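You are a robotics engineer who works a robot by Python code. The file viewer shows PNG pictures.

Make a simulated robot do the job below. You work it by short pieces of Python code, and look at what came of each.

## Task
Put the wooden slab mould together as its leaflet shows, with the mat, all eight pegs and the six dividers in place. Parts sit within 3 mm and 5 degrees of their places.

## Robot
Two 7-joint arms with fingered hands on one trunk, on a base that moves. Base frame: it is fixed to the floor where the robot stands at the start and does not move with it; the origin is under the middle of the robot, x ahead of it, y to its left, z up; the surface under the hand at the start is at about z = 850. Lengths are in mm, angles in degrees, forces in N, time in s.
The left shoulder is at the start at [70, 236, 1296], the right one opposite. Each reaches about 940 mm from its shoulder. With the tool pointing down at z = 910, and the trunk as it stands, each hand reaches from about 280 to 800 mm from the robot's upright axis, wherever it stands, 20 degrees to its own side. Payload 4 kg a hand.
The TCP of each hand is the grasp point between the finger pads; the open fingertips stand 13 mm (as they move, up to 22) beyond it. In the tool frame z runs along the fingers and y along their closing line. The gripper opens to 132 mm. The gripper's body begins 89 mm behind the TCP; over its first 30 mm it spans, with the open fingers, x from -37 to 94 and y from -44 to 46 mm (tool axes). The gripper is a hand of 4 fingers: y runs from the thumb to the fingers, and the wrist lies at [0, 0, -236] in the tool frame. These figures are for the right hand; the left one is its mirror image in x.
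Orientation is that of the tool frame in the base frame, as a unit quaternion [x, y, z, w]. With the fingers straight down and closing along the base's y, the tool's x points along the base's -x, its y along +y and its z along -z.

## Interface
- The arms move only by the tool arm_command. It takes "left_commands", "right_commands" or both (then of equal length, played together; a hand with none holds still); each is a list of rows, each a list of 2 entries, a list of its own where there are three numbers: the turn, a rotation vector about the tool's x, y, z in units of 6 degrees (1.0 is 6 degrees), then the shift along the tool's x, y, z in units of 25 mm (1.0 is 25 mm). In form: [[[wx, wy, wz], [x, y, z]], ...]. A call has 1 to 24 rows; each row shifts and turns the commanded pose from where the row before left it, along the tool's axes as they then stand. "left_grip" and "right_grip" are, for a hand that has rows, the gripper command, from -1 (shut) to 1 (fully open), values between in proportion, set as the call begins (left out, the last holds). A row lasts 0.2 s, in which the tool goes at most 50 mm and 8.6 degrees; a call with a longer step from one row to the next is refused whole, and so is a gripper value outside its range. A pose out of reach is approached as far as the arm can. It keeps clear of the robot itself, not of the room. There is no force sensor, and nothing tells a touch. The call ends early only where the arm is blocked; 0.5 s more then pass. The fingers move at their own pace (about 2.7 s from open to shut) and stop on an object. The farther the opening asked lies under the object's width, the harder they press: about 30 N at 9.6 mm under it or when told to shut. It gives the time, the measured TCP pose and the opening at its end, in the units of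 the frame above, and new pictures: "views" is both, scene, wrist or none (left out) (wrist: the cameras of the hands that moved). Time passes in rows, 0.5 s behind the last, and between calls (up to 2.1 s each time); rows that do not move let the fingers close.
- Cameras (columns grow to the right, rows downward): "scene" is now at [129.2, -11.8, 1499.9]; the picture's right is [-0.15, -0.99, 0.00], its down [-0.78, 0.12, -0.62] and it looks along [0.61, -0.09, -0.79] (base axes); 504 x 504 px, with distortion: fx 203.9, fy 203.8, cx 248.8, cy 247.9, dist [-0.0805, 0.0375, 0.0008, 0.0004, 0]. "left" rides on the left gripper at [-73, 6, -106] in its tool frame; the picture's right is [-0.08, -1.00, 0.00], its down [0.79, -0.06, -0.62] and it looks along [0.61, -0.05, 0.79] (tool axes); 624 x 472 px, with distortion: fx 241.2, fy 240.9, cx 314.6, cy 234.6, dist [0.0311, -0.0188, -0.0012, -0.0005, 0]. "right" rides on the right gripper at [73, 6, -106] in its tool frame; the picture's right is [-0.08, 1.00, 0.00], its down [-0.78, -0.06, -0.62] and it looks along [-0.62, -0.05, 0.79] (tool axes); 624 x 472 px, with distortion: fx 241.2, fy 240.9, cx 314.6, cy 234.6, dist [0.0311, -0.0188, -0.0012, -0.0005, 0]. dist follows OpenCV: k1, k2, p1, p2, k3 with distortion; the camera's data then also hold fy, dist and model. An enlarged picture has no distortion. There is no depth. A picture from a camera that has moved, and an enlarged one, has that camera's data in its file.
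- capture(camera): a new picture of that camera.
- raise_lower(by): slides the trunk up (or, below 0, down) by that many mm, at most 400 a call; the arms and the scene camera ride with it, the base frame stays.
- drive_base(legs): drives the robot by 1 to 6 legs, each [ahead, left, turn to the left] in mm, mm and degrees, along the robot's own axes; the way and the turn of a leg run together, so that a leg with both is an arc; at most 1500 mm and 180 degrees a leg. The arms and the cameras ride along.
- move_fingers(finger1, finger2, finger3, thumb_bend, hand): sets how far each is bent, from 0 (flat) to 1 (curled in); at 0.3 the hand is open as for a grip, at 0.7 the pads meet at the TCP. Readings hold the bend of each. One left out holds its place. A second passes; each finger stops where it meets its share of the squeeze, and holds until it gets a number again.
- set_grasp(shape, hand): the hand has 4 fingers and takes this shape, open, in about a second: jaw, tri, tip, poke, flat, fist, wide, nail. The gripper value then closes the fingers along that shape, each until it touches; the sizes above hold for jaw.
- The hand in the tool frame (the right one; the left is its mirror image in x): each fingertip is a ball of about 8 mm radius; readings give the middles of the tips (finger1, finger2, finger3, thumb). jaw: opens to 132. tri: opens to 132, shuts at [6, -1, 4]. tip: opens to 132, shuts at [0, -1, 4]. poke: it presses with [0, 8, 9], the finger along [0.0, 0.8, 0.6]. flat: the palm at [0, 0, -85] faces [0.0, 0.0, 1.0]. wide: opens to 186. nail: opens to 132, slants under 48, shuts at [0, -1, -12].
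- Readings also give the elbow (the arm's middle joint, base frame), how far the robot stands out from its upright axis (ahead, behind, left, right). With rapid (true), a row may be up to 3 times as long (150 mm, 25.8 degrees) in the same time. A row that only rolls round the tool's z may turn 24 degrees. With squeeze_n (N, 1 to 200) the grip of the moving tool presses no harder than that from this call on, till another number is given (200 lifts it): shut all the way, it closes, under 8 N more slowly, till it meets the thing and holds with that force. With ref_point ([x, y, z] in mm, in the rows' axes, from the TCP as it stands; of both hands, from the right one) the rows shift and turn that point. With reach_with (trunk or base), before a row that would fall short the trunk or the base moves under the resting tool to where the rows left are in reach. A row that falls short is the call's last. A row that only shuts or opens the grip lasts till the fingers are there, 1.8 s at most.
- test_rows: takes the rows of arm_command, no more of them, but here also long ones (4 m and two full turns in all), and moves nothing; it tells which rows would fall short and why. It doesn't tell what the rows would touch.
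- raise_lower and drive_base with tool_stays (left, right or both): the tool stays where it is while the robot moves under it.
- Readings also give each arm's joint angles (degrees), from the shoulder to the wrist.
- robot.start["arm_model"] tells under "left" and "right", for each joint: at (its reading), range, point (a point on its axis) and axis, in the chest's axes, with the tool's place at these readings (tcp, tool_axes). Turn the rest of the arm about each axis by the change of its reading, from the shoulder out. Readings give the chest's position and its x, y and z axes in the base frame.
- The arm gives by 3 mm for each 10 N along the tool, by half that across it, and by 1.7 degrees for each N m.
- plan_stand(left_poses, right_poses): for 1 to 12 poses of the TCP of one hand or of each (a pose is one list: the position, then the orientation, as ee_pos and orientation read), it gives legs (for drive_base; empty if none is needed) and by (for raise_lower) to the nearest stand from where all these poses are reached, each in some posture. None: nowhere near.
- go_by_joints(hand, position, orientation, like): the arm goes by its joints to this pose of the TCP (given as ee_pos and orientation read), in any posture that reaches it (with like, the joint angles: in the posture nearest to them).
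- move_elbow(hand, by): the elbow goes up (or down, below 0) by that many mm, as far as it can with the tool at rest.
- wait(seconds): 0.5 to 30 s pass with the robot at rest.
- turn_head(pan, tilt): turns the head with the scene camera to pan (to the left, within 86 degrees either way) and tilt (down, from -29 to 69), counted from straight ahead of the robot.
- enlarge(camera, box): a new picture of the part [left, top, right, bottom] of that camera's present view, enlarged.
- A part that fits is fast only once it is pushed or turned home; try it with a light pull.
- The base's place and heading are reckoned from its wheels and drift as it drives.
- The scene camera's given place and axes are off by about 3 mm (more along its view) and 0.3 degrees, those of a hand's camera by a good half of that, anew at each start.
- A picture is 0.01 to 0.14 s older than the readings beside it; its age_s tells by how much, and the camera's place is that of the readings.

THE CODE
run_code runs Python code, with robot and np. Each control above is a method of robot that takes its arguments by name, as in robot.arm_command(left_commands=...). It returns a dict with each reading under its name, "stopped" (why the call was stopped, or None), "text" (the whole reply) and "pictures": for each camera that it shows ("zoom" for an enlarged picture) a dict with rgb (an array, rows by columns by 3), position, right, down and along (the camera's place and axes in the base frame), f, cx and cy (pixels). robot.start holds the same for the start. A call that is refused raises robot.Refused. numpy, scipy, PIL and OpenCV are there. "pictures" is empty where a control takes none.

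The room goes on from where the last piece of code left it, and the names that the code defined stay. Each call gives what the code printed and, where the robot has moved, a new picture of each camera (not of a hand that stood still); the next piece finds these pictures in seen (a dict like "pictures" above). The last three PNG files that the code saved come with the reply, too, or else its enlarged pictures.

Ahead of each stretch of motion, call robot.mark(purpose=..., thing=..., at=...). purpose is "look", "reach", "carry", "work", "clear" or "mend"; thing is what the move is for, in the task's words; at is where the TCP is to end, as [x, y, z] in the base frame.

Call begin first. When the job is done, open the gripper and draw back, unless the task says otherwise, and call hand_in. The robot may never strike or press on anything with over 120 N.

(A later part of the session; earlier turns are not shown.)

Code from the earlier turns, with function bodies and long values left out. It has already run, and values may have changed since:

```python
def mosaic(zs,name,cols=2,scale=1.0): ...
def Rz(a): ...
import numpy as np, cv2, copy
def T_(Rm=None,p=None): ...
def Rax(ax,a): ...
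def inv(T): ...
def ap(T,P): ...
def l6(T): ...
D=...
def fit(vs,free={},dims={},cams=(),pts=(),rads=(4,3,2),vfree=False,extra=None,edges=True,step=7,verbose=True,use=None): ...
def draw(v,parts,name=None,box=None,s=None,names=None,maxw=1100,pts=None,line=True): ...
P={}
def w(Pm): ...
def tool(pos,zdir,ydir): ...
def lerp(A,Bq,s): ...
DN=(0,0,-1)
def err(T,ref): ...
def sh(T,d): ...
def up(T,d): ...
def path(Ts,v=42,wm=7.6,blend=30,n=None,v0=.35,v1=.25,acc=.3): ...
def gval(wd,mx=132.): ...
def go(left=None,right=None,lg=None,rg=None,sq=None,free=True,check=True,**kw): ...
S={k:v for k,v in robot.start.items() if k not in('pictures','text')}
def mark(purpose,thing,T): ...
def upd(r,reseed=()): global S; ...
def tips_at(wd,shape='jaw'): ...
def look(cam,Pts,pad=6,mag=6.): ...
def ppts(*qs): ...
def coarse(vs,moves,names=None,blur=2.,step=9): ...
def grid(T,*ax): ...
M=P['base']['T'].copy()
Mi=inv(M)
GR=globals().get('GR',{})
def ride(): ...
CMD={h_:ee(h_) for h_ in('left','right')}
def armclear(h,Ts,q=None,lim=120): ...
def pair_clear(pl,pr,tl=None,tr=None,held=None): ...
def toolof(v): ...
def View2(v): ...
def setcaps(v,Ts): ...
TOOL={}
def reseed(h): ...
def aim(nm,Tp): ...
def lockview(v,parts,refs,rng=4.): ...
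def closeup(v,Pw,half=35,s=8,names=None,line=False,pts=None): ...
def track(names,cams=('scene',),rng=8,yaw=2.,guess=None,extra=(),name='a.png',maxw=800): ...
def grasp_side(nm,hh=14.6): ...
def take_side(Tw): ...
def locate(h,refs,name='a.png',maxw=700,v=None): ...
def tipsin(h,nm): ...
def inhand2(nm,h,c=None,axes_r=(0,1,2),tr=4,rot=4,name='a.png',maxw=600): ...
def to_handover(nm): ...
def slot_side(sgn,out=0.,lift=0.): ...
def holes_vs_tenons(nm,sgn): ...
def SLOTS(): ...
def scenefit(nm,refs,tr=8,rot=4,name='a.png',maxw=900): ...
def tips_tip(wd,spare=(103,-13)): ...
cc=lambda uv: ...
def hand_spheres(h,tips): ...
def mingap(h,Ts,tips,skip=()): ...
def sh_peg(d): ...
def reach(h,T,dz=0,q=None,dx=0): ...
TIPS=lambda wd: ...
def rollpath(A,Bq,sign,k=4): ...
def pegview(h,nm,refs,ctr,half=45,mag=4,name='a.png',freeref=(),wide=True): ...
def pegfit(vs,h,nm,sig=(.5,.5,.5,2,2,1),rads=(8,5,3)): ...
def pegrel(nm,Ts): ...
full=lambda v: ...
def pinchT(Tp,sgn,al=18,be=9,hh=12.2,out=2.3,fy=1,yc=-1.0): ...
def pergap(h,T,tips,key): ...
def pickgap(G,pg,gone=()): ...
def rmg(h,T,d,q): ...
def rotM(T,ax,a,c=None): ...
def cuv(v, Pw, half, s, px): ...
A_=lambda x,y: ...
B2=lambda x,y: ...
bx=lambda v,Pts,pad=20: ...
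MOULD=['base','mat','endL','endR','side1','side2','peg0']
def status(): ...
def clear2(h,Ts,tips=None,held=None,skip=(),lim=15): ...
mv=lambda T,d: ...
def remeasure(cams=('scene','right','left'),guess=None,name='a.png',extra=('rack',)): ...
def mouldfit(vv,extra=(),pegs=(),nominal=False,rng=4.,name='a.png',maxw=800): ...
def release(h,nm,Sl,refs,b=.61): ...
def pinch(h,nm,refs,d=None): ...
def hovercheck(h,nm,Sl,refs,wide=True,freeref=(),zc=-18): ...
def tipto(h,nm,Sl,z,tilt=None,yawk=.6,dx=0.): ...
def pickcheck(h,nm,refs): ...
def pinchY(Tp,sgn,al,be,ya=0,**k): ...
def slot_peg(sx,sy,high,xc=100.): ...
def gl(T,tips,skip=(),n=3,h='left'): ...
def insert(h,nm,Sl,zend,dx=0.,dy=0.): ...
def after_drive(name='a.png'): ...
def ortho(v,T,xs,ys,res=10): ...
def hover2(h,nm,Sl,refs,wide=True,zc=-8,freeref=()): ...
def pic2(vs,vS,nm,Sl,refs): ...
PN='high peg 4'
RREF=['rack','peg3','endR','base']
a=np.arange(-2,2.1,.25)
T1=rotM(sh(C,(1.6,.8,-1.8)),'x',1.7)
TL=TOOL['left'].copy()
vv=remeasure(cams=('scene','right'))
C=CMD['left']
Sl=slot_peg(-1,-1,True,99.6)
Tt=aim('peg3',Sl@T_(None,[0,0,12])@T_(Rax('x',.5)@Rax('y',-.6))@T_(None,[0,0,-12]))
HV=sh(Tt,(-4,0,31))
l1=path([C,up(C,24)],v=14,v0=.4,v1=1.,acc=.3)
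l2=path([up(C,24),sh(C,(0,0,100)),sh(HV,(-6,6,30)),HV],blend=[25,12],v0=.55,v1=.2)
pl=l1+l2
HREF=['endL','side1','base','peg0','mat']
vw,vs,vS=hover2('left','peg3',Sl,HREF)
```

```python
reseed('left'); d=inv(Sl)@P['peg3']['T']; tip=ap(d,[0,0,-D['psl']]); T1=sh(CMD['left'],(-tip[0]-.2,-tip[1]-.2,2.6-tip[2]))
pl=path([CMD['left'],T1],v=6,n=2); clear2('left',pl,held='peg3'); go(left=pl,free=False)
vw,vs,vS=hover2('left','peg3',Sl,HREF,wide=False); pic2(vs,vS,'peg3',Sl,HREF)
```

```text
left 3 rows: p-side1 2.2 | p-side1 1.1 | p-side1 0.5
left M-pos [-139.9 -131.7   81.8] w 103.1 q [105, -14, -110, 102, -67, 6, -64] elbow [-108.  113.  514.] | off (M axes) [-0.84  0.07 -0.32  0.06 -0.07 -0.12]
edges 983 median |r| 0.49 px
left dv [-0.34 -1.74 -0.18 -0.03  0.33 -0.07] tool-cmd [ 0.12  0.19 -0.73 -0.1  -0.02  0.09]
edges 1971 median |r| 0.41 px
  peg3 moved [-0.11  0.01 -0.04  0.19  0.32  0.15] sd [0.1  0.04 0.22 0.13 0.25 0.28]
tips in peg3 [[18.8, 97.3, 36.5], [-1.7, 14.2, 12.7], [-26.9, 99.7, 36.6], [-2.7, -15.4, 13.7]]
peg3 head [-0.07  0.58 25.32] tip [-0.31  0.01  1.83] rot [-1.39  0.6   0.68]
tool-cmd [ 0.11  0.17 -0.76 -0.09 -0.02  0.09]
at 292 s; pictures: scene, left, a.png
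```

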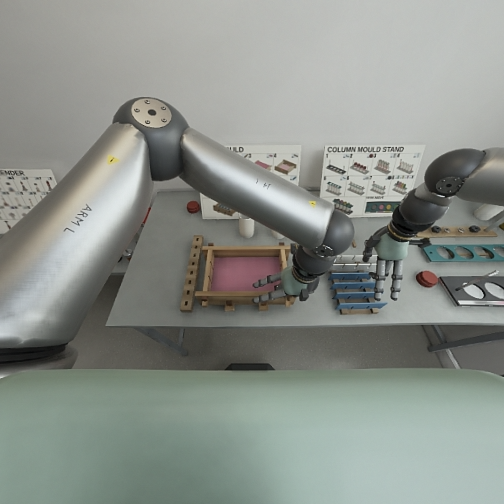

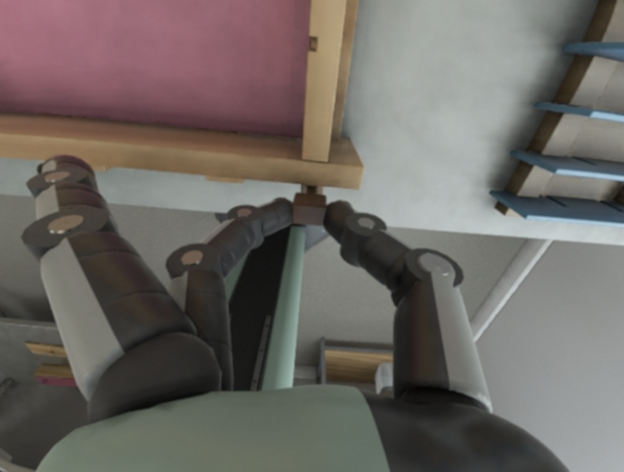

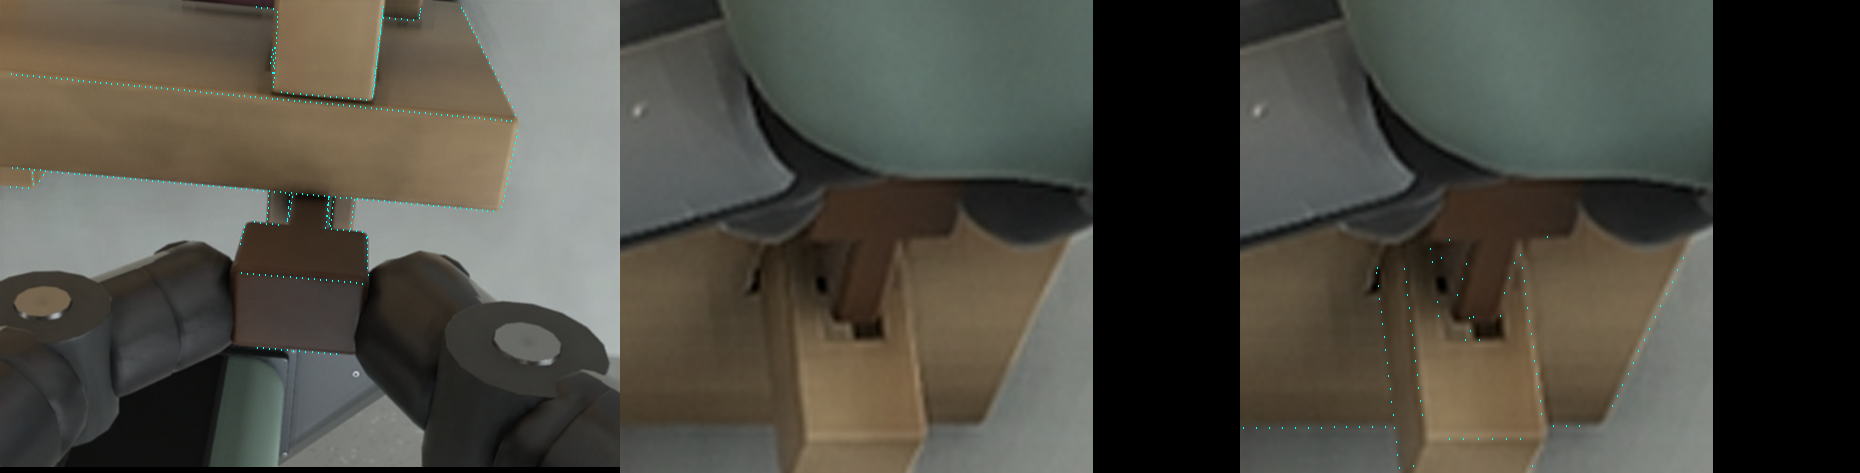

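```python
pl=insert('left','peg3',Sl,6.,dx=-.3,dy=.1); go(left=pl,free=False)
vw,vs,vS=hover2('left','peg3',Sl,HREF,wide=False,zc=4); pic2(vs,vS,'peg3',Sl,HREF)
```

```text
left M-pos [-139.8 -131.3   62.2] w 103.1 q [103, -14, -112, 101, -66, 4, -65] elbow [-105.  108.  499.] | off (M axes) [-0.83  0.6  -0.6   0.06 -0.07 -0.12]
edges 963 median |r| 0.72 px
left dv [ 1.57  0.28  0.76  0.21 -0.06 -0.14] tool-cmd [-0.33  0.48 -1.36  0.25 -0.21 -0.04]
edges 1873 median |r| 0.57 px
  peg3 moved [ 0.04 -0.04 -0.14  0.01 -0.72  0.15] sd [0.37 0.22 0.47 0.92 0.66 0.64]
tips in peg3 [[19.5, 97.3, 36.5], [-1.6, 14.2, 12.9], [-26.2, 99.8, 37.1], [-2.6, -15.3, 13.9]]
peg3 head [-0.4   0.81  5.3 ] tip [ -0.27   0.39 -18.19] rot [-1.04 -0.3   0.7 ]
tool-cmd [-0.31  0.47 -1.34  0.27 -0.2  -0.03]
at 293 s; pictures: scene, left, a.png
```

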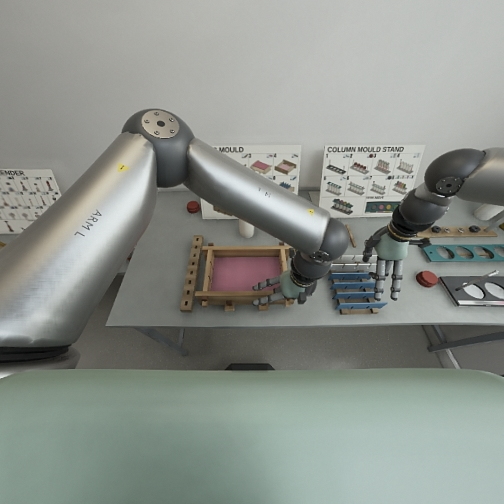

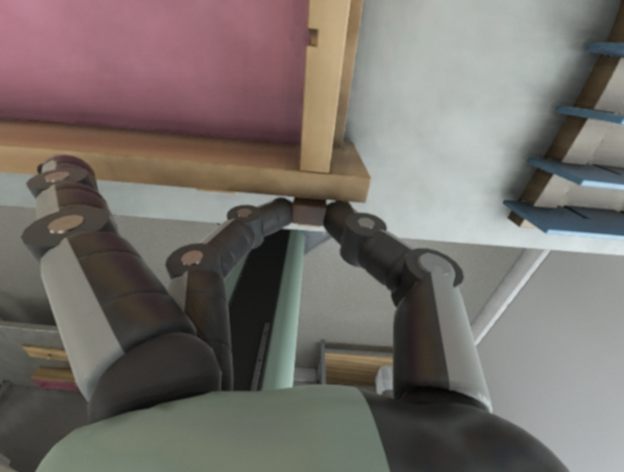

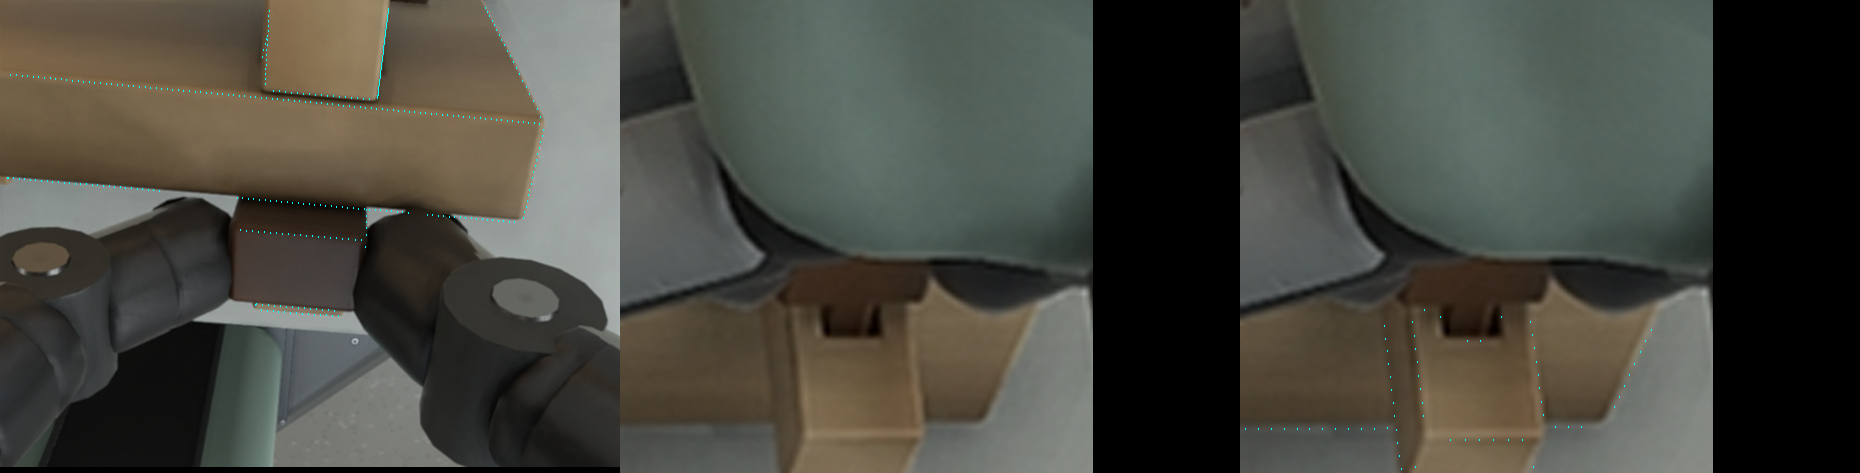

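```python
mark('clear',PN,CMD['left']); upd(robot.move_fingers(finger2=.61,thumb_bend=.61,hand='left')); print(S['left_fingertips'])
del GR['peg3']; P['peg3']['T']=slot_peg(-1,-1,True,100.2); MOULD.append('peg3')
vS=look('scene',ppts('side1','peg0','peg2','peg3','peg4','base'),pad=6); View2(vS); setcaps(vS,{'left':TOOL['left']})
fit([(vS,P)],[],rads=(4,3,2),vfree=True,use=['base','side1','endR','endL','side2'])
mosaic([closeup(vS,ap(P[k]['T'],[-5,0,4]),half=38,s=6,line=l,names=[k,'base','endR','endL']) for l in (False,True) for k in ('peg4','peg2','peg0','peg3')],'a.png',cols=4)
```

```text
[[-22.8, 102.7, -12.9], [0.1, 22.7, 5.5], [22.7, 105.2, -17.1], [0.8, -27.4, 4.5]]
edges 505 median |r| 0.40 px
at 295 s; pictures: scene, left, a.png
```

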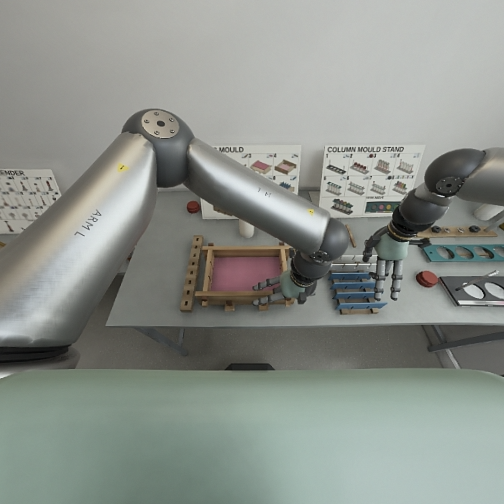

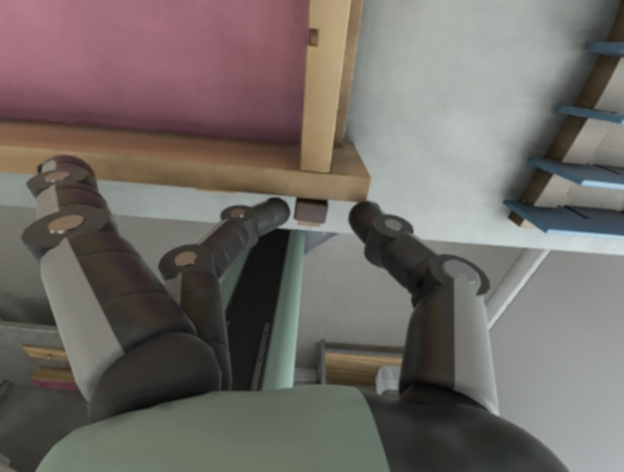

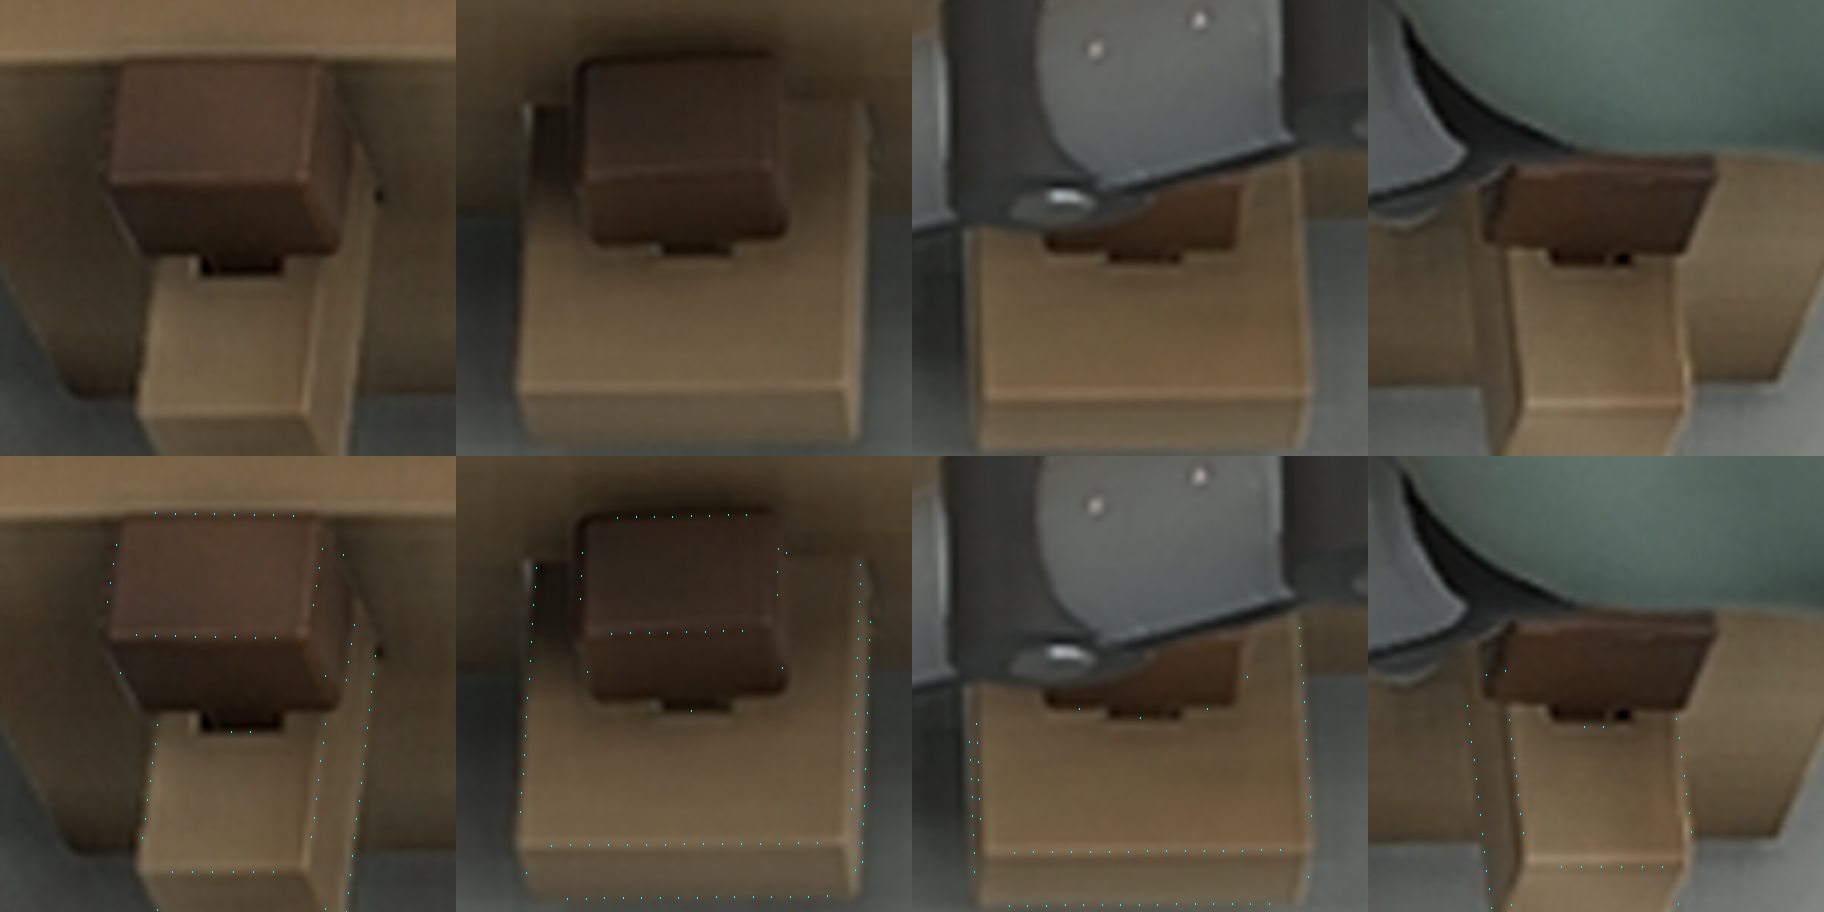

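```python
def slot_long(sx):
    B_=P['base']['T']; E=[]
    for k,sy in (('endL',-1),('endR',1)):
        T=P[k]['T']; s=np.sign((inv(B_)@T)[0,0]); E.append(ap(inv(B_)@T,[s*sx*D['es'],0,D['eH']]))
    c=(E[0]+E[1])/2; d=E[1]-E[0]; return B_@T_(Rz(-np.degrees(np.arctan2(d[0],d[1]))),[c[0],c[1],3.2+D['dH']])
DREF=['l0','l1','k0','k1','k2','k3']
vR=look('right',ppts(*DREF),pad=8,mag=3); View2(vR); setcaps(vR,{}); lockview(vR,P,DREF); fit([(vR,P)],[],rads=(3,2),vfree=True,use=DREF); TOOL['right']=toolof(vR); print(err(TOOL['right'],CMD['right']))
for k in DREF: print(k,l6(Mi@P[k]['T']).round(2))
def divT(Td,depth=8.,yc=-1.5,be=0.,sgn=-1):
    """tool over a divider: closing across its thickness, fingers on the side sgn of its x"""
    R0=tool([0,0,0],DN,(sgn,0,0))[:3,:3]
    return Td@T_(Rax('y',-sgn*be)@R0,[0,0,-depth])@T_(None,[0,-yc,-4.4])
tJ=lambda wd:[[23,wd/2+7.5,4.8],[0,wd/2+7.5,4.8],[-23,wd/2+7.5,4.8],[0,-wd/2-9.5,3.5]]
for dp in (7,8,10):
    for wd in (10,14,18): print(dp,wd,gl(divT(P['l1']['T'],dp),tJ(wd),h='right'))
reseed('left'); C=CMD['left']; LP=tool(w([-36,245,165]),DN,M[:3,:3]@[-1,0,0])
pl=path([C,sh(C,(-3,0,22)),sh(lerp(C,LP,.08),(-8,0,42)),sh(lerp(C,LP,.5),(0,0,15)),LP],blend=[8,18,40],v0=.25); clear2('left',pl,lim=25); armclear('left',pl)
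draw(vR,P,'a.png',maxw=900,names=DREF);
```

```text
edges 1492 median |r| 0.43 px
[ 1.99 -0.74 -0.63  0.11  0.09  0.15]
l0 [  -8.37 -370.24   26.85   -0.05   -0.08   -0.05]
l1 [  27.15 -370.07   27.39   -0.2    -0.68   -0.17]
k0 [-152.05 -370.2    26.82    0.02    0.01   -0.02]
k1 [-116.18 -370.16   26.97    0.04   -0.06    0.  ]
k2 [ -80.28 -370.17   27.03    0.04   -0.14    0.03]
k3 [ -44.36 -370.18   27.04    0.03   -0.2     0.  ]
7 10 [('l0', 0.9), ('l1', 3.0), ('divrack', 15.6)]
7 14 [('l0', -0.5), ('l1', 5.0), ('divrack', 15.6)]
7 18 [('l0', -1.8), ('l1', 7.0), ('divrack', 15.6)]
8 10 [('l0', 0.4), ('l1', 3.0), ('divrack', 14.6)]
8 14 [('l0', -1.2), ('l1', 5.0), ('divrack', 14.6)]
8 18 [('l0', -2.6), ('l1', 7.0), ('divrack', 14.6)]
10 10 [('l0', -1.0), ('l1', 3.0), ('divrack', 12.6)]
10 14 [('l0', -2.2), ('l1', 5.0), ('divrack', 12.6)]
10 18 [('l0', -3.9), ('l1', 7.0), ('divrack', 12.6)]
left 16 rows: side1 2.6 | peg3 11.8 | - | - | - | - | - | - | - | - | - | - | - | - | - | -
left arm gaps: [] end q [ 120.   48. -122.  118.  -73.   14.  -23.] miss 0.0
a.png box 20 -18 scale 0.958
at 295 s; pictures: a.png
```

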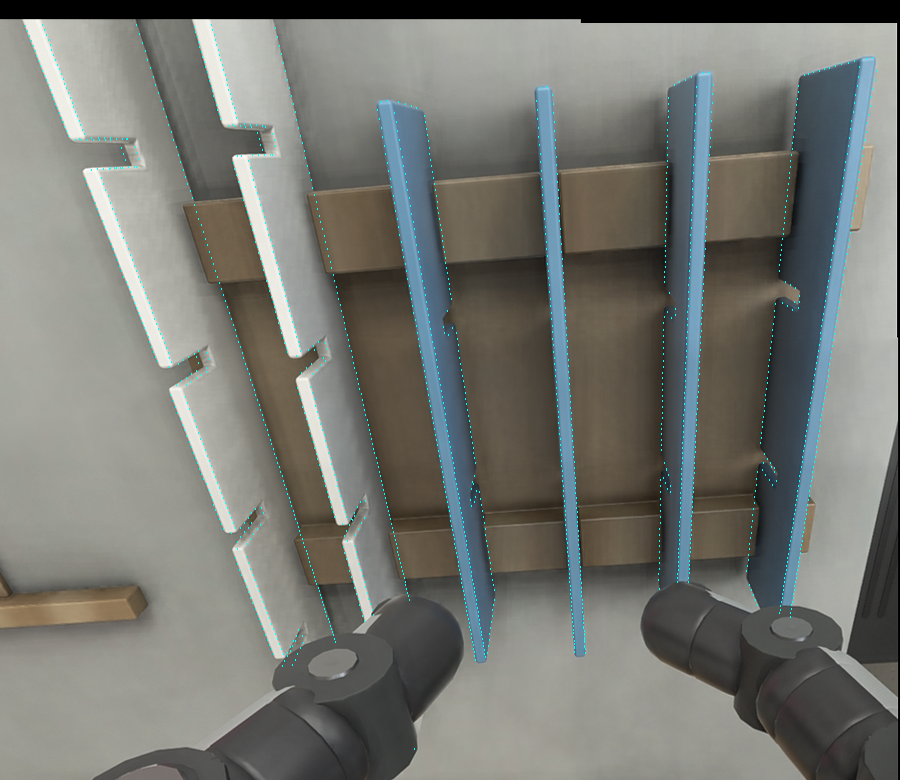

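```python
reseed('right'); Cr=CMD['right']; P['l1']['T']=M@T_(None,[27.3,-370.1,27.])
GL=divT(P['l1']['T'],6.5,be=2.5); print(ap(inv(P['l1']['T'])@GL,tJ(10)).round(1),gl(GL,tJ(10),h='right')); HL=up(GL,20)
pr=path([Cr,up(HL,45),HL],n=len(pl),blend=25); clear2('right',pr,tips=tJ(60),lim=20); pair_clear(pl,pr,None,tJ(132))
PN='long divider 1'; mark('clear','high peg 4',LP)
go(left=pl[:4],free=False)
mark('reach',PN,GL); upd(robot.set_grasp(shape='jaw',hand='right'))
pl2=path([CMD['left'],sh(lerp(C,LP,.5),(0,0,15)),LP],blend=40); pr=path([Cr,up(HL,45),HL],n=len(pl2),blend=25); clear2('left',pl2,tips=tips_at(132),lim=25)
go(left=pl2,right=pr,lg=1.,rg=gval(10),sq=15,free=False); print(S['left_shape'],S['left_fingertips'],S['right_fingertips'])
```

```text
[[-14.  -23.   -6.3]
 [-14.   -0.   -6.3]
 [-14.   23.   -6.3]
 [ 13.    0.   -6.2]] [('l0', 2.5), ('l1', 3.1), ('divrack', 16.6)]
right 16 rows: - | - | - | - | - | - | - | - | - | - | - | - | - | l0 15.7 | l0 9.7 | l0 6.9
hand-hand [137, 144, 169, 199, 225, 252, 281, 311, 341, 372, 403, 431, 459, 484, 501, 508]
left M-pos [-127.3  -66.6  115.3] w 115.7 q [108, -2, -107, 112, -70, 7, -51] elbow [-95. 181. 533.] | off (M axes) [ 1.64  3.43  0.3  -0.46  0.19  0.02]
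left 13 rows: - | - | - | - | - | - | - | - | - | - | - | - | -
left M-pos [-35.  247.4 163.9] w 132.1 q [118, 49, -119, 118, -75, 13, -24] elbow [-200.  470.  538.] | off (M axes) [ 0.95  2.38 -1.08 -0.33 -0.05 -0.08]
right M-pos [  24.5 -369.6   45. ] w 8.8 q [104, 50, -127, 92, -66, 10, -49] elbow [-197. -492.  474.] | off (M axes) [-1.51  0.46  0.02  0.09 -0.07 -0.17]
tip [[-22.8, 102.7, -12.9], [-0.7, 73.5, 5.5], [23.3, 103.6, -12.2], [-0.7, -76.2, 4.3]] [[23.8, 11.9, 5.3], [-0.3, 13.4, 4.5], [-22.3, 13.3, 5.0], [0.1, -13.4, 3.8]]
at 301 s; pictures: scene, right, left
```

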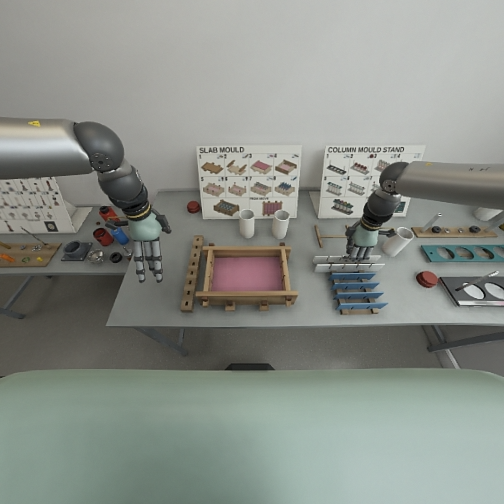

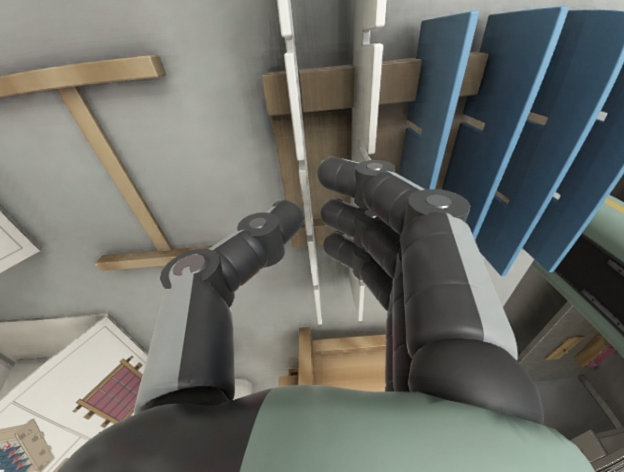

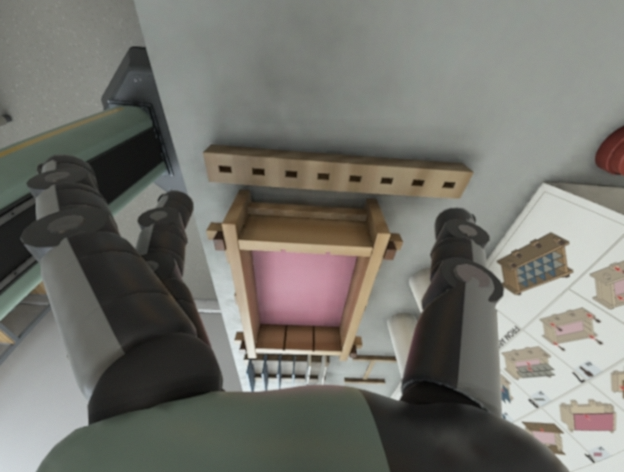

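```python
vv=remeasure(cams=('scene','left')); mouldfit(vv,pegs=['peg0','peg2','peg4','peg3','peg5','peg1'],rng=1.,maxw=900,name='b.png')
def divcheck(nm,refs,name='a.png'):
    v=look('right',ppts(*refs),pad=8,mag=3); View2(v); setcaps(v,{}); lockview(v,P,refs); setcaps(v,{})
    fit([(v,P)],[(P[nm],[.5,.7,.1,.05,.7,.2])],rads=(4,3,2),vfree=True,use=refs); TOOL['right']=toolof(v); print('tool-cmd',err(TOOL['right'],CMD['right']).round(2),l6(Mi@P[nm]['T']).round(2)); tipsin('right',nm)
    draw(v,P,name,maxw=800,names=refs); return v
vR=divcheck('l1',DREF)
```

```text
left [-0.12 -0.52  0.61 -0.04 -0.02 -0.04]
base [-36.59   0.14  -0.01  -0.01  -0.02   0.13]
  endL [-0.12  0.44  0.11  0.61  0.04 -0.28]
  endR [ 0.23 -0.12  0.11  0.45  0.03 -0.13]
  mat [-0.03 -0.27  0.    0.    0.   -0.16]
  side2 [ 1.2  -0.42 -0.08  0.01 -0.27 -0.13]
  side1 [-0.42  0.3  -0.13  0.11 -0.31 -0.05]
  peg0 [-101.24  -55.28    0.5     1.     -1.38   -0.58]
  peg2 [-101.49   54.73   -0.2     0.09    2.53    0.89]
  peg4 [-100.14  127.78   39.21    0.84   -0.2    -1.08]
  peg3 [-100.55 -127.4    38.85    0.95   -0.45   -0.43]
  peg5 [101.4  127.13  39.26   0.54  -0.65   0.36]
  peg1 [ 100.79 -128.22   39.26    0.59   -0.23   -0.4 ]
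edges 1615 median |r| 0.47 px
  l1 moved [ 0.24 -0.   -0.04 -0.01  0.11  0.01] sd [0.04 0.05 0.09 0.05 0.09 0.02]
tool-cmd [-1.29  0.4   0.04 -0.14  0.02 -0.2 ] [  27.54 -370.1    26.96   -0.01    0.11    0.01]
tips in l1 [[-15.1, -23.4, 13.3], [-16.5, 0.7, 14.1], [-16.3, 22.7, 13.6], [10.4, 0.2, 13.7]]
a.png box -1 22 scale 0.707
at 301 s; pictures: b.png, a.png
```

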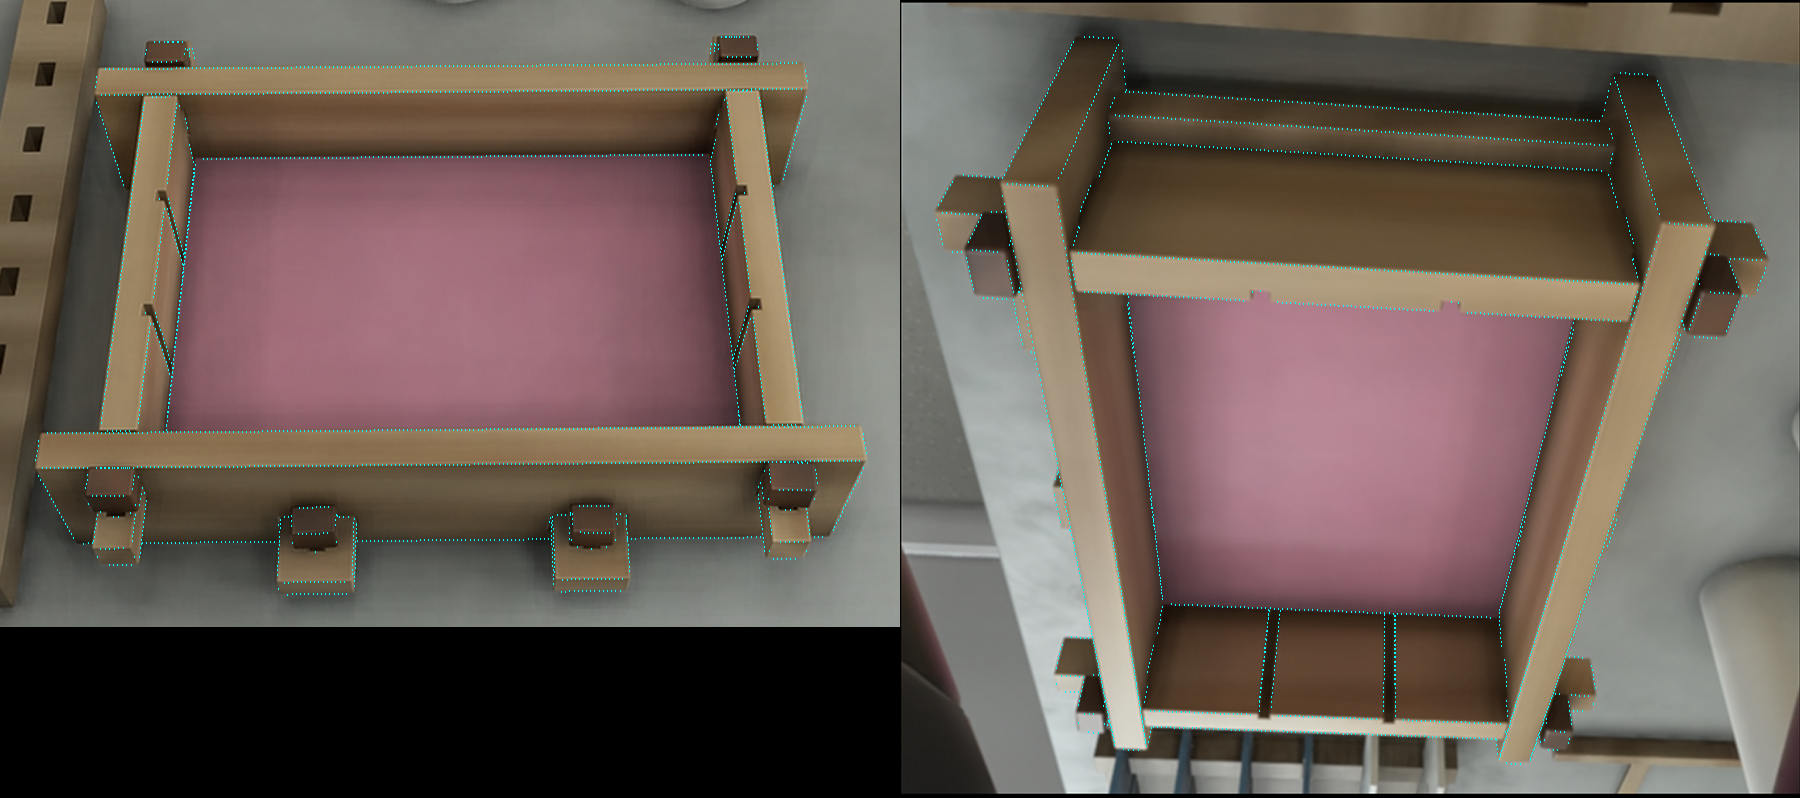

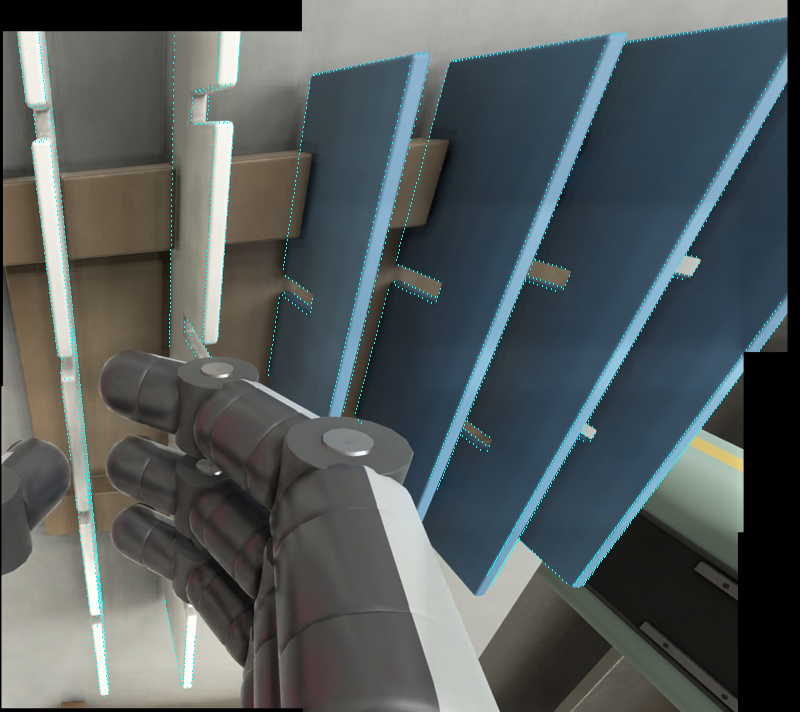

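```python
reseed('right'); Cr=CMD['right']; GL=divT(P['l1']['T'],6.5,yc=-.7,be=2.5)
pr=path([Cr,up(GL,13),GL],v=9,blend=4); clear2('right',pr); go(right=pr,free=False); vR=divcheck('l1',DREF); print(gl(TOOL['right'],S['right_fingertips'],h='right'))
```

```text
right 5 rows: l1 6.0 | l1 3.7 | l1 2.7 | l1 2.7 | l0 2.7
right M-pos [  28.  -371.6   23.3] w 8.8 q [102, 48, -127, 90, -64, 9, -50] elbow [-192. -488.  468.] | off (M axes) [ 0.99 -1.52 -1.61  0.1  -0.01  0.4 ]
edges 1608 median |r| 0.59 px
  l1 moved [ 0.    0.13 -0.    0.    0.3   0.03] sd [0.04 0.05 0.08 0.04 0.08 0.02]
tool-cmd [ 0.91 -0.14  0.7  -0.12  0.    0.26] [  27.55 -369.98   26.96   -0.01    0.4     0.04]
tips in l1 [[-12.7, -23.0, -5.8], [-13.2, -0.0, -5.4], [-13.2, 22.0, -5.9], [13.6, -0.3, -5.7]]
a.png box 6 -17 scale 0.722
[('l1', 2.8), ('l0', 3.8), ('divrack', 17.0)]
at 303 s; pictures: scene, right, a.png
```

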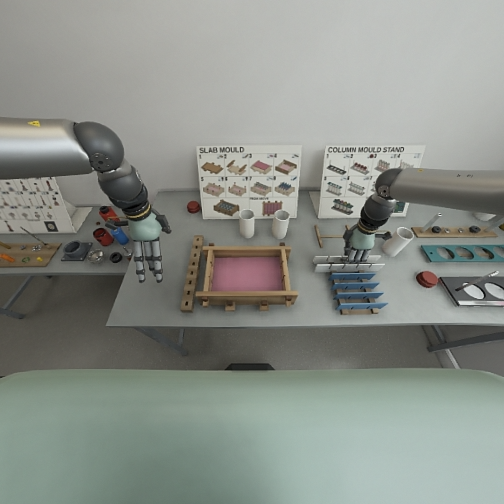

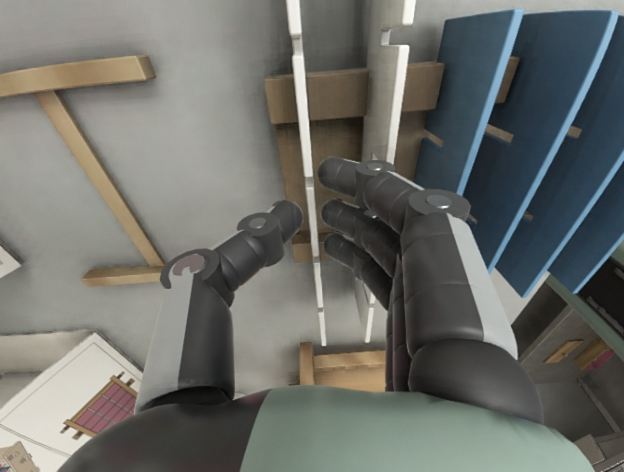

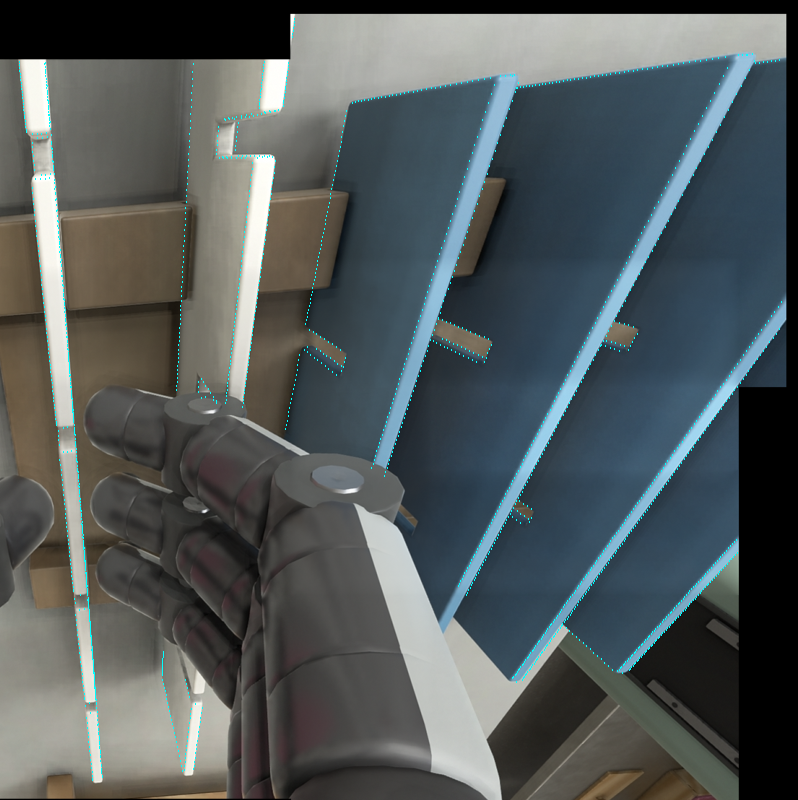

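```python
Cr=CMD['right']; T1=up(Cr,-1.3); go(right=[T1]*6,rg=-1.,sq=15,free=False); print(S['right_fingertips'])
vR=divcheck('l1',DREF); GR['l1']=('right',inv(TOOL['right'])@P['l1']['T'])
```

```text
right M-pos [  26.7 -370.6   22.6] w 0.1 q [101, 48, -127, 90, -64, 9, -50] elbow [-192. -489.  468.] | off (M axes) [-0.33 -0.45 -1.01  0.1  -0.01  0.4 ]
[[23.0, 7.3, 4.7], [-0.4, 7.8, 4.3], [-22.9, 7.7, 5.0], [-0.5, -9.7, 3.3]]
edges 1594 median |r| 0.63 px
  l1 moved [ 0.27 -0.45 -0.01 -0.01 -0.11  0.02] sd [0.04 0.05 0.08 0.04 0.09 0.02]
tool-cmd [ 0.82  0.02  0.   -0.17  0.11  0.28] [  27.82 -370.43   26.95   -0.02    0.29    0.05]
tips in l1 [[-7.3, -22.7, -7.7], [-7.9, 0.7, -7.3], [-7.9, 23.2, -8.1], [9.6, 0.9, -7.1]]
a.png box -7 -16 scale 0.719
at 304 s; pictures: scene, right, a.png
```

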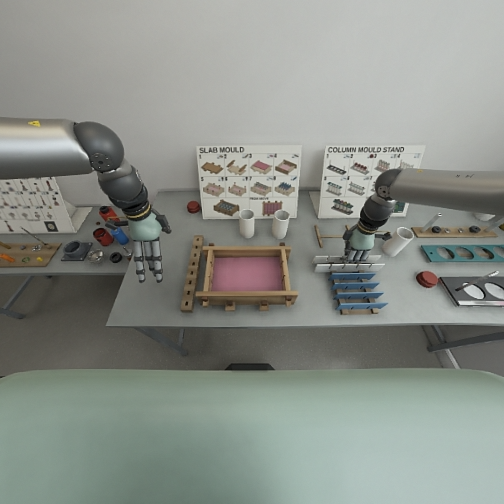

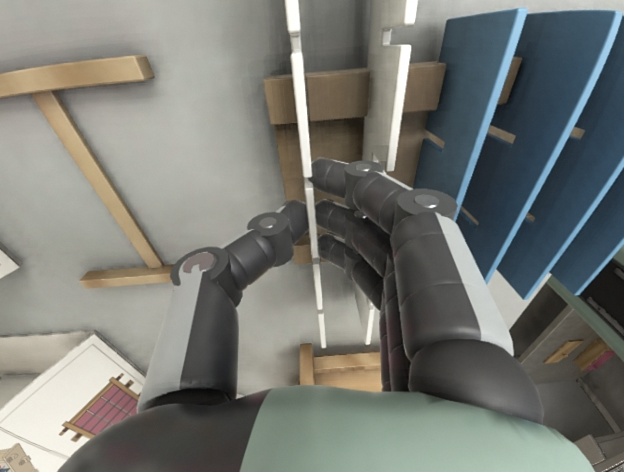

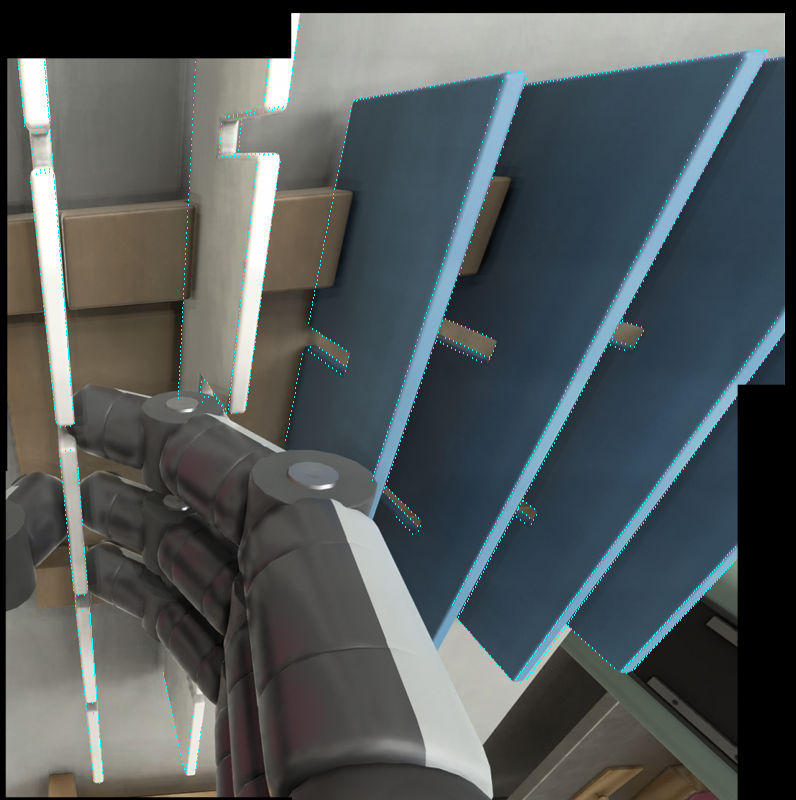

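```python
reseed('right'); Cr=CMD['right']; Sl=slot_long(1); print(l6(inv(P['base']['T'])@Sl).round(2))
Tt=aim('l1',Sl); ZE=52.7-3.2   # lift at which the lower edge is level with the end walls' tops
HV=up(Tt,ZE+7)
l1_=path([Cr,up(Cr,20)],v=12,v0=.4,v1=1.,acc=.3)
l2_=path([up(Cr,20),sh(Cr,(0,0,104)),sh(HV,(0,-12,22)),HV],blend=[28,10],v0=.5,v1=.2)
pr=l1_+l2_; clear2('right',pr,held='l1',lim=22); armclear('right',pr); pair_clear([CMD['left']],pr,held='l1')
mark('carry',PN,HV); go(right=pr,free=False); ride(); print(S['right_fingertips'])
```

```text
[27.13 -0.48 51.29 -0.    0.   -0.07]
right 17 rows: p-divrack -10.6 | p-divrack -11.4 | p-divrack -4.3 | p-divrack 7.7 | - | - | - | - | - | - | - | - | - | - | - | p-endL 13.7 | p-endL 7.0
right arm gaps: [] end q [ 108.    5. -117.   93.  -64.   19.   -3.] miss 0.0
hand-hand [507, 507, 507, 505, 500, 481, 442, 404, 365, 327, 288, 250, 212, 174, 144, 136, 135]
free hand-part [502, 500, 497, 488, 475, 449, 412, 377, 342, 308, 275, 243, 206, 170, 142, 135, 134]
right M-pos [ -6.8   0.2 104.5] w 0.1 q [104, 7, -112, 93, -69, 15, -5] elbow [ -99. -262.  511.] | off (M axes) [ 2.59  0.17  0.11  0.46 -0.28 -0.05]
[[23.0, 7.3, 4.7], [-0.4, 7.8, 4.3], [-22.9, 7.7, 5.0], [-0.5, -9.7, 3.3]]
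at 308 s; pictures: scene, right
```

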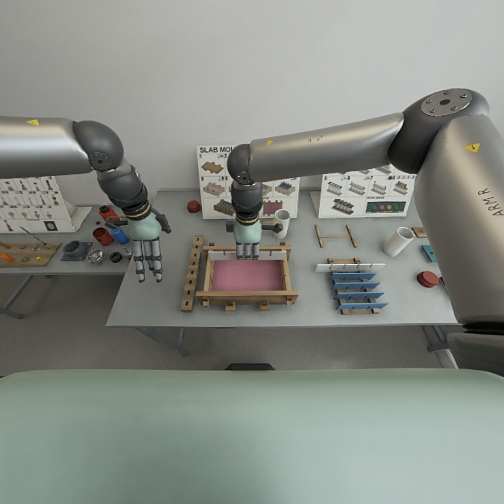

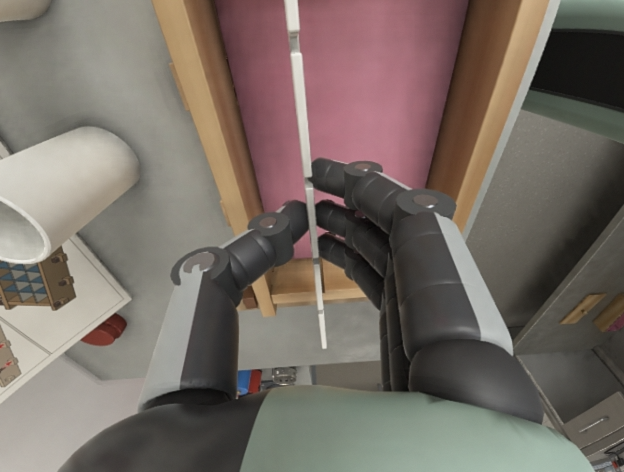

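```python
src=open('lib2.py').read(); i=src.index('def samples('); j=src.index('def search(')
code=src[i:j].replace("""    L=np.linalg.norm(ua-ub,axis=1);L[(za<20)|(zb<20)]=0;L=np.minimum(L,4000)
    ei=[];tt=[]
    for e in range(len(A)):
        if L[e]<9: continue
        n=max(1,int((L[e]-8)/step)); ei+=[e]*n; tt+=list((4+(L[e]-8)*(np.arange(n)+.5)/n)/L[e])
""","""    Ac,Bc=ap(inv(Tc)@T,A),ap(inv(Tc)@T,Bq);za,zb=Ac[:,2],Bc[:,2]
    ei=[];tt=[]
    for e in range(len(A)):
        if za[e]<30 and zb[e]<30: continue
        t0=0. if za[e]>=30 else (30-za[e])/(zb[e]-za[e]);t1=1. if zb[e]>=30 else (30-za[e])/(zb[e]-za[e])
        a_=Ac[e]+(Bc[e]-Ac[e])*t0;b_=Ac[e]+(Bc[e]-Ac[e])*t1;Le=min(v['p']['f']*np.linalg.norm(a_[:2]/a_[2]-b_[:2]/b_[2]),6000)
        if Le<9: continue
        n=max(1,int((Le-8)/step));u=(4+(Le-8)*(np.arange(n)+.5)/n)/Le;u=u*a_[2]/(u*a_[2]+(1-u)*b_[2]);ei+=[e]*n;tt+=list(t0+(t1-t0)*u)
""")
assert 'Le=' in code; open('lib12.py','w').write(code); exec(code)
WALLS=['base','endL','endR','side1','side2','mat']
def divrel(nm,Sl):
    d=inv(Sl)@P[nm]['T']; L=D['lL'] if P[nm]['kind']=='long' else D['kp']
    print(nm,'lower ends (across, along, up):',(ap(d,[[0,-L,-D['dH']],[0,L,-D['dH']]])-[[0,-L,-D['dH']],[0,L,-D['dH']]]).round(2).tolist(),'rot',l6(d)[3:].round(2)); return d
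def divsurvey(nm,Sl,refs=None,cams=('scene','left','right'),wide=True,sig=(1,1,1,1,1.5,1),name='a.png',freeref=()):
    refs=WALLS if refs is None else refs; held=nm in GR; vv=[]
    if held: ride()
    for c in cams:
        v=look(c,ppts(nm,'endL','endR','side1','side2'),pad=8,mag={'scene':6,'left':5,'right':3}[c]); View2(v); setcaps(v,{}); vv.append(v)
    pr_={**P,nm:dict(P[nm],skip=True)}
    for v in vv:
        if v['cam']=='scene': fit([(v,pr_)],[],rads=(4,3,2),vfree=True,use=refs,verbose=False)
        else:
            if held and v['cam']=='right': pr_[nm]['T']=toolof(v)@GR[nm][1]
            lockview(v,pr_,refs)
    own=[v for v in vv if v['cam']=='right']
    if own and held: P[nm]['T']=toolof(own[0])@GR[nm][1]
    for v in vv: setcaps(v,{'right':toolof(own[0])} if own else {})
    if wide:
        a=np.arange(-2,2.1,.5); c=P[nm]['T']@T_(None,[0,0,-7])
        P[nm]['T']=coarse([(v,P) for v in vv],grid(c,a,a[::2],a[::2],np.arange(-1,1.1,.5),np.arange(-4,4.1,2),np.arange(-1,1.1,.5)),[nm],blur=1.5,step=16)@P[nm]['T']
    fit([(v,P) for v in vv],[(P[nm],list(sig))]+[(P[k],s_) for k,s_ in freeref],rads=(5,3,2),vfree=True,use=list(refs)+[nm])
    print('  dv',[(v['cam'],v['dv'].round(2).tolist()) for v in vv])
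    for v in vv:
        if v['cam']!='scene': TOOL[v['cam']]=toolof(v)
    if own and held: GR[nm]=('right',inv(TOOL['right'])@P[nm]['T']); print('tool-cmd',err(TOOL['right'],CMD['right']).round(2)); tipsin('right',nm)
    divrel(nm,Sl); return vv
def divpic(vv,nm,Sl,half=(34,45),name='a.png'):
    L=D['lL'] if P[nm]['kind']=='long' else D['kp']; ims=[]
    for v,hf in zip(vv[:2],half):
        for sy in (1,-1): ims.append(closeup(v,ap(Sl,[0,sy*L,0]),half=hf,s=225/hf,line=True,names=[nm,'endL','endR']+[k for k in ('l0','l1') if k in MOULD]))
    mosaic(ims,name,cols=4)
vv=divsurvey('l1',Sl); divpic(vv,'l1',Sl); mosaic([draw(v,P,maxw=620,names=WALLS+['l1']) for v in vv],'b.png',cols=3)
```

```text
edges 3552 median |r| 0.41 px
  l1 moved [-0.12  0.46 -0.23  0.15 -1.72  0.09] sd [0.05 0.1  0.08 0.05 0.08 0.02]
  dv [('scene', [-0.09, -0.25, -0.09, 0.02, 0.01, 0.03]), ('left', [0.08, -0.52, 1.83, -0.07, 0.03, -0.07]), ('right', [-0.16, -0.65, -1.39, 0.13, -0.0, 0.02])]
tool-cmd [ 2.05 -1.06  1.39  0.27 -0.23 -0.08]
tips in l1 [[-7.4, -22.7, -7.2], [-7.9, 0.7, -7.0], [-7.9, 23.2, -7.8], [9.6, 0.9, -7.2]]
l1 lower ends (across, along, up): [[3.61, -0.7, 56.72], [3.43, -0.71, 58.88]] rot [ 0.51 -1.98  0.03]
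at 308 s; pictures: a.png, b.png
```

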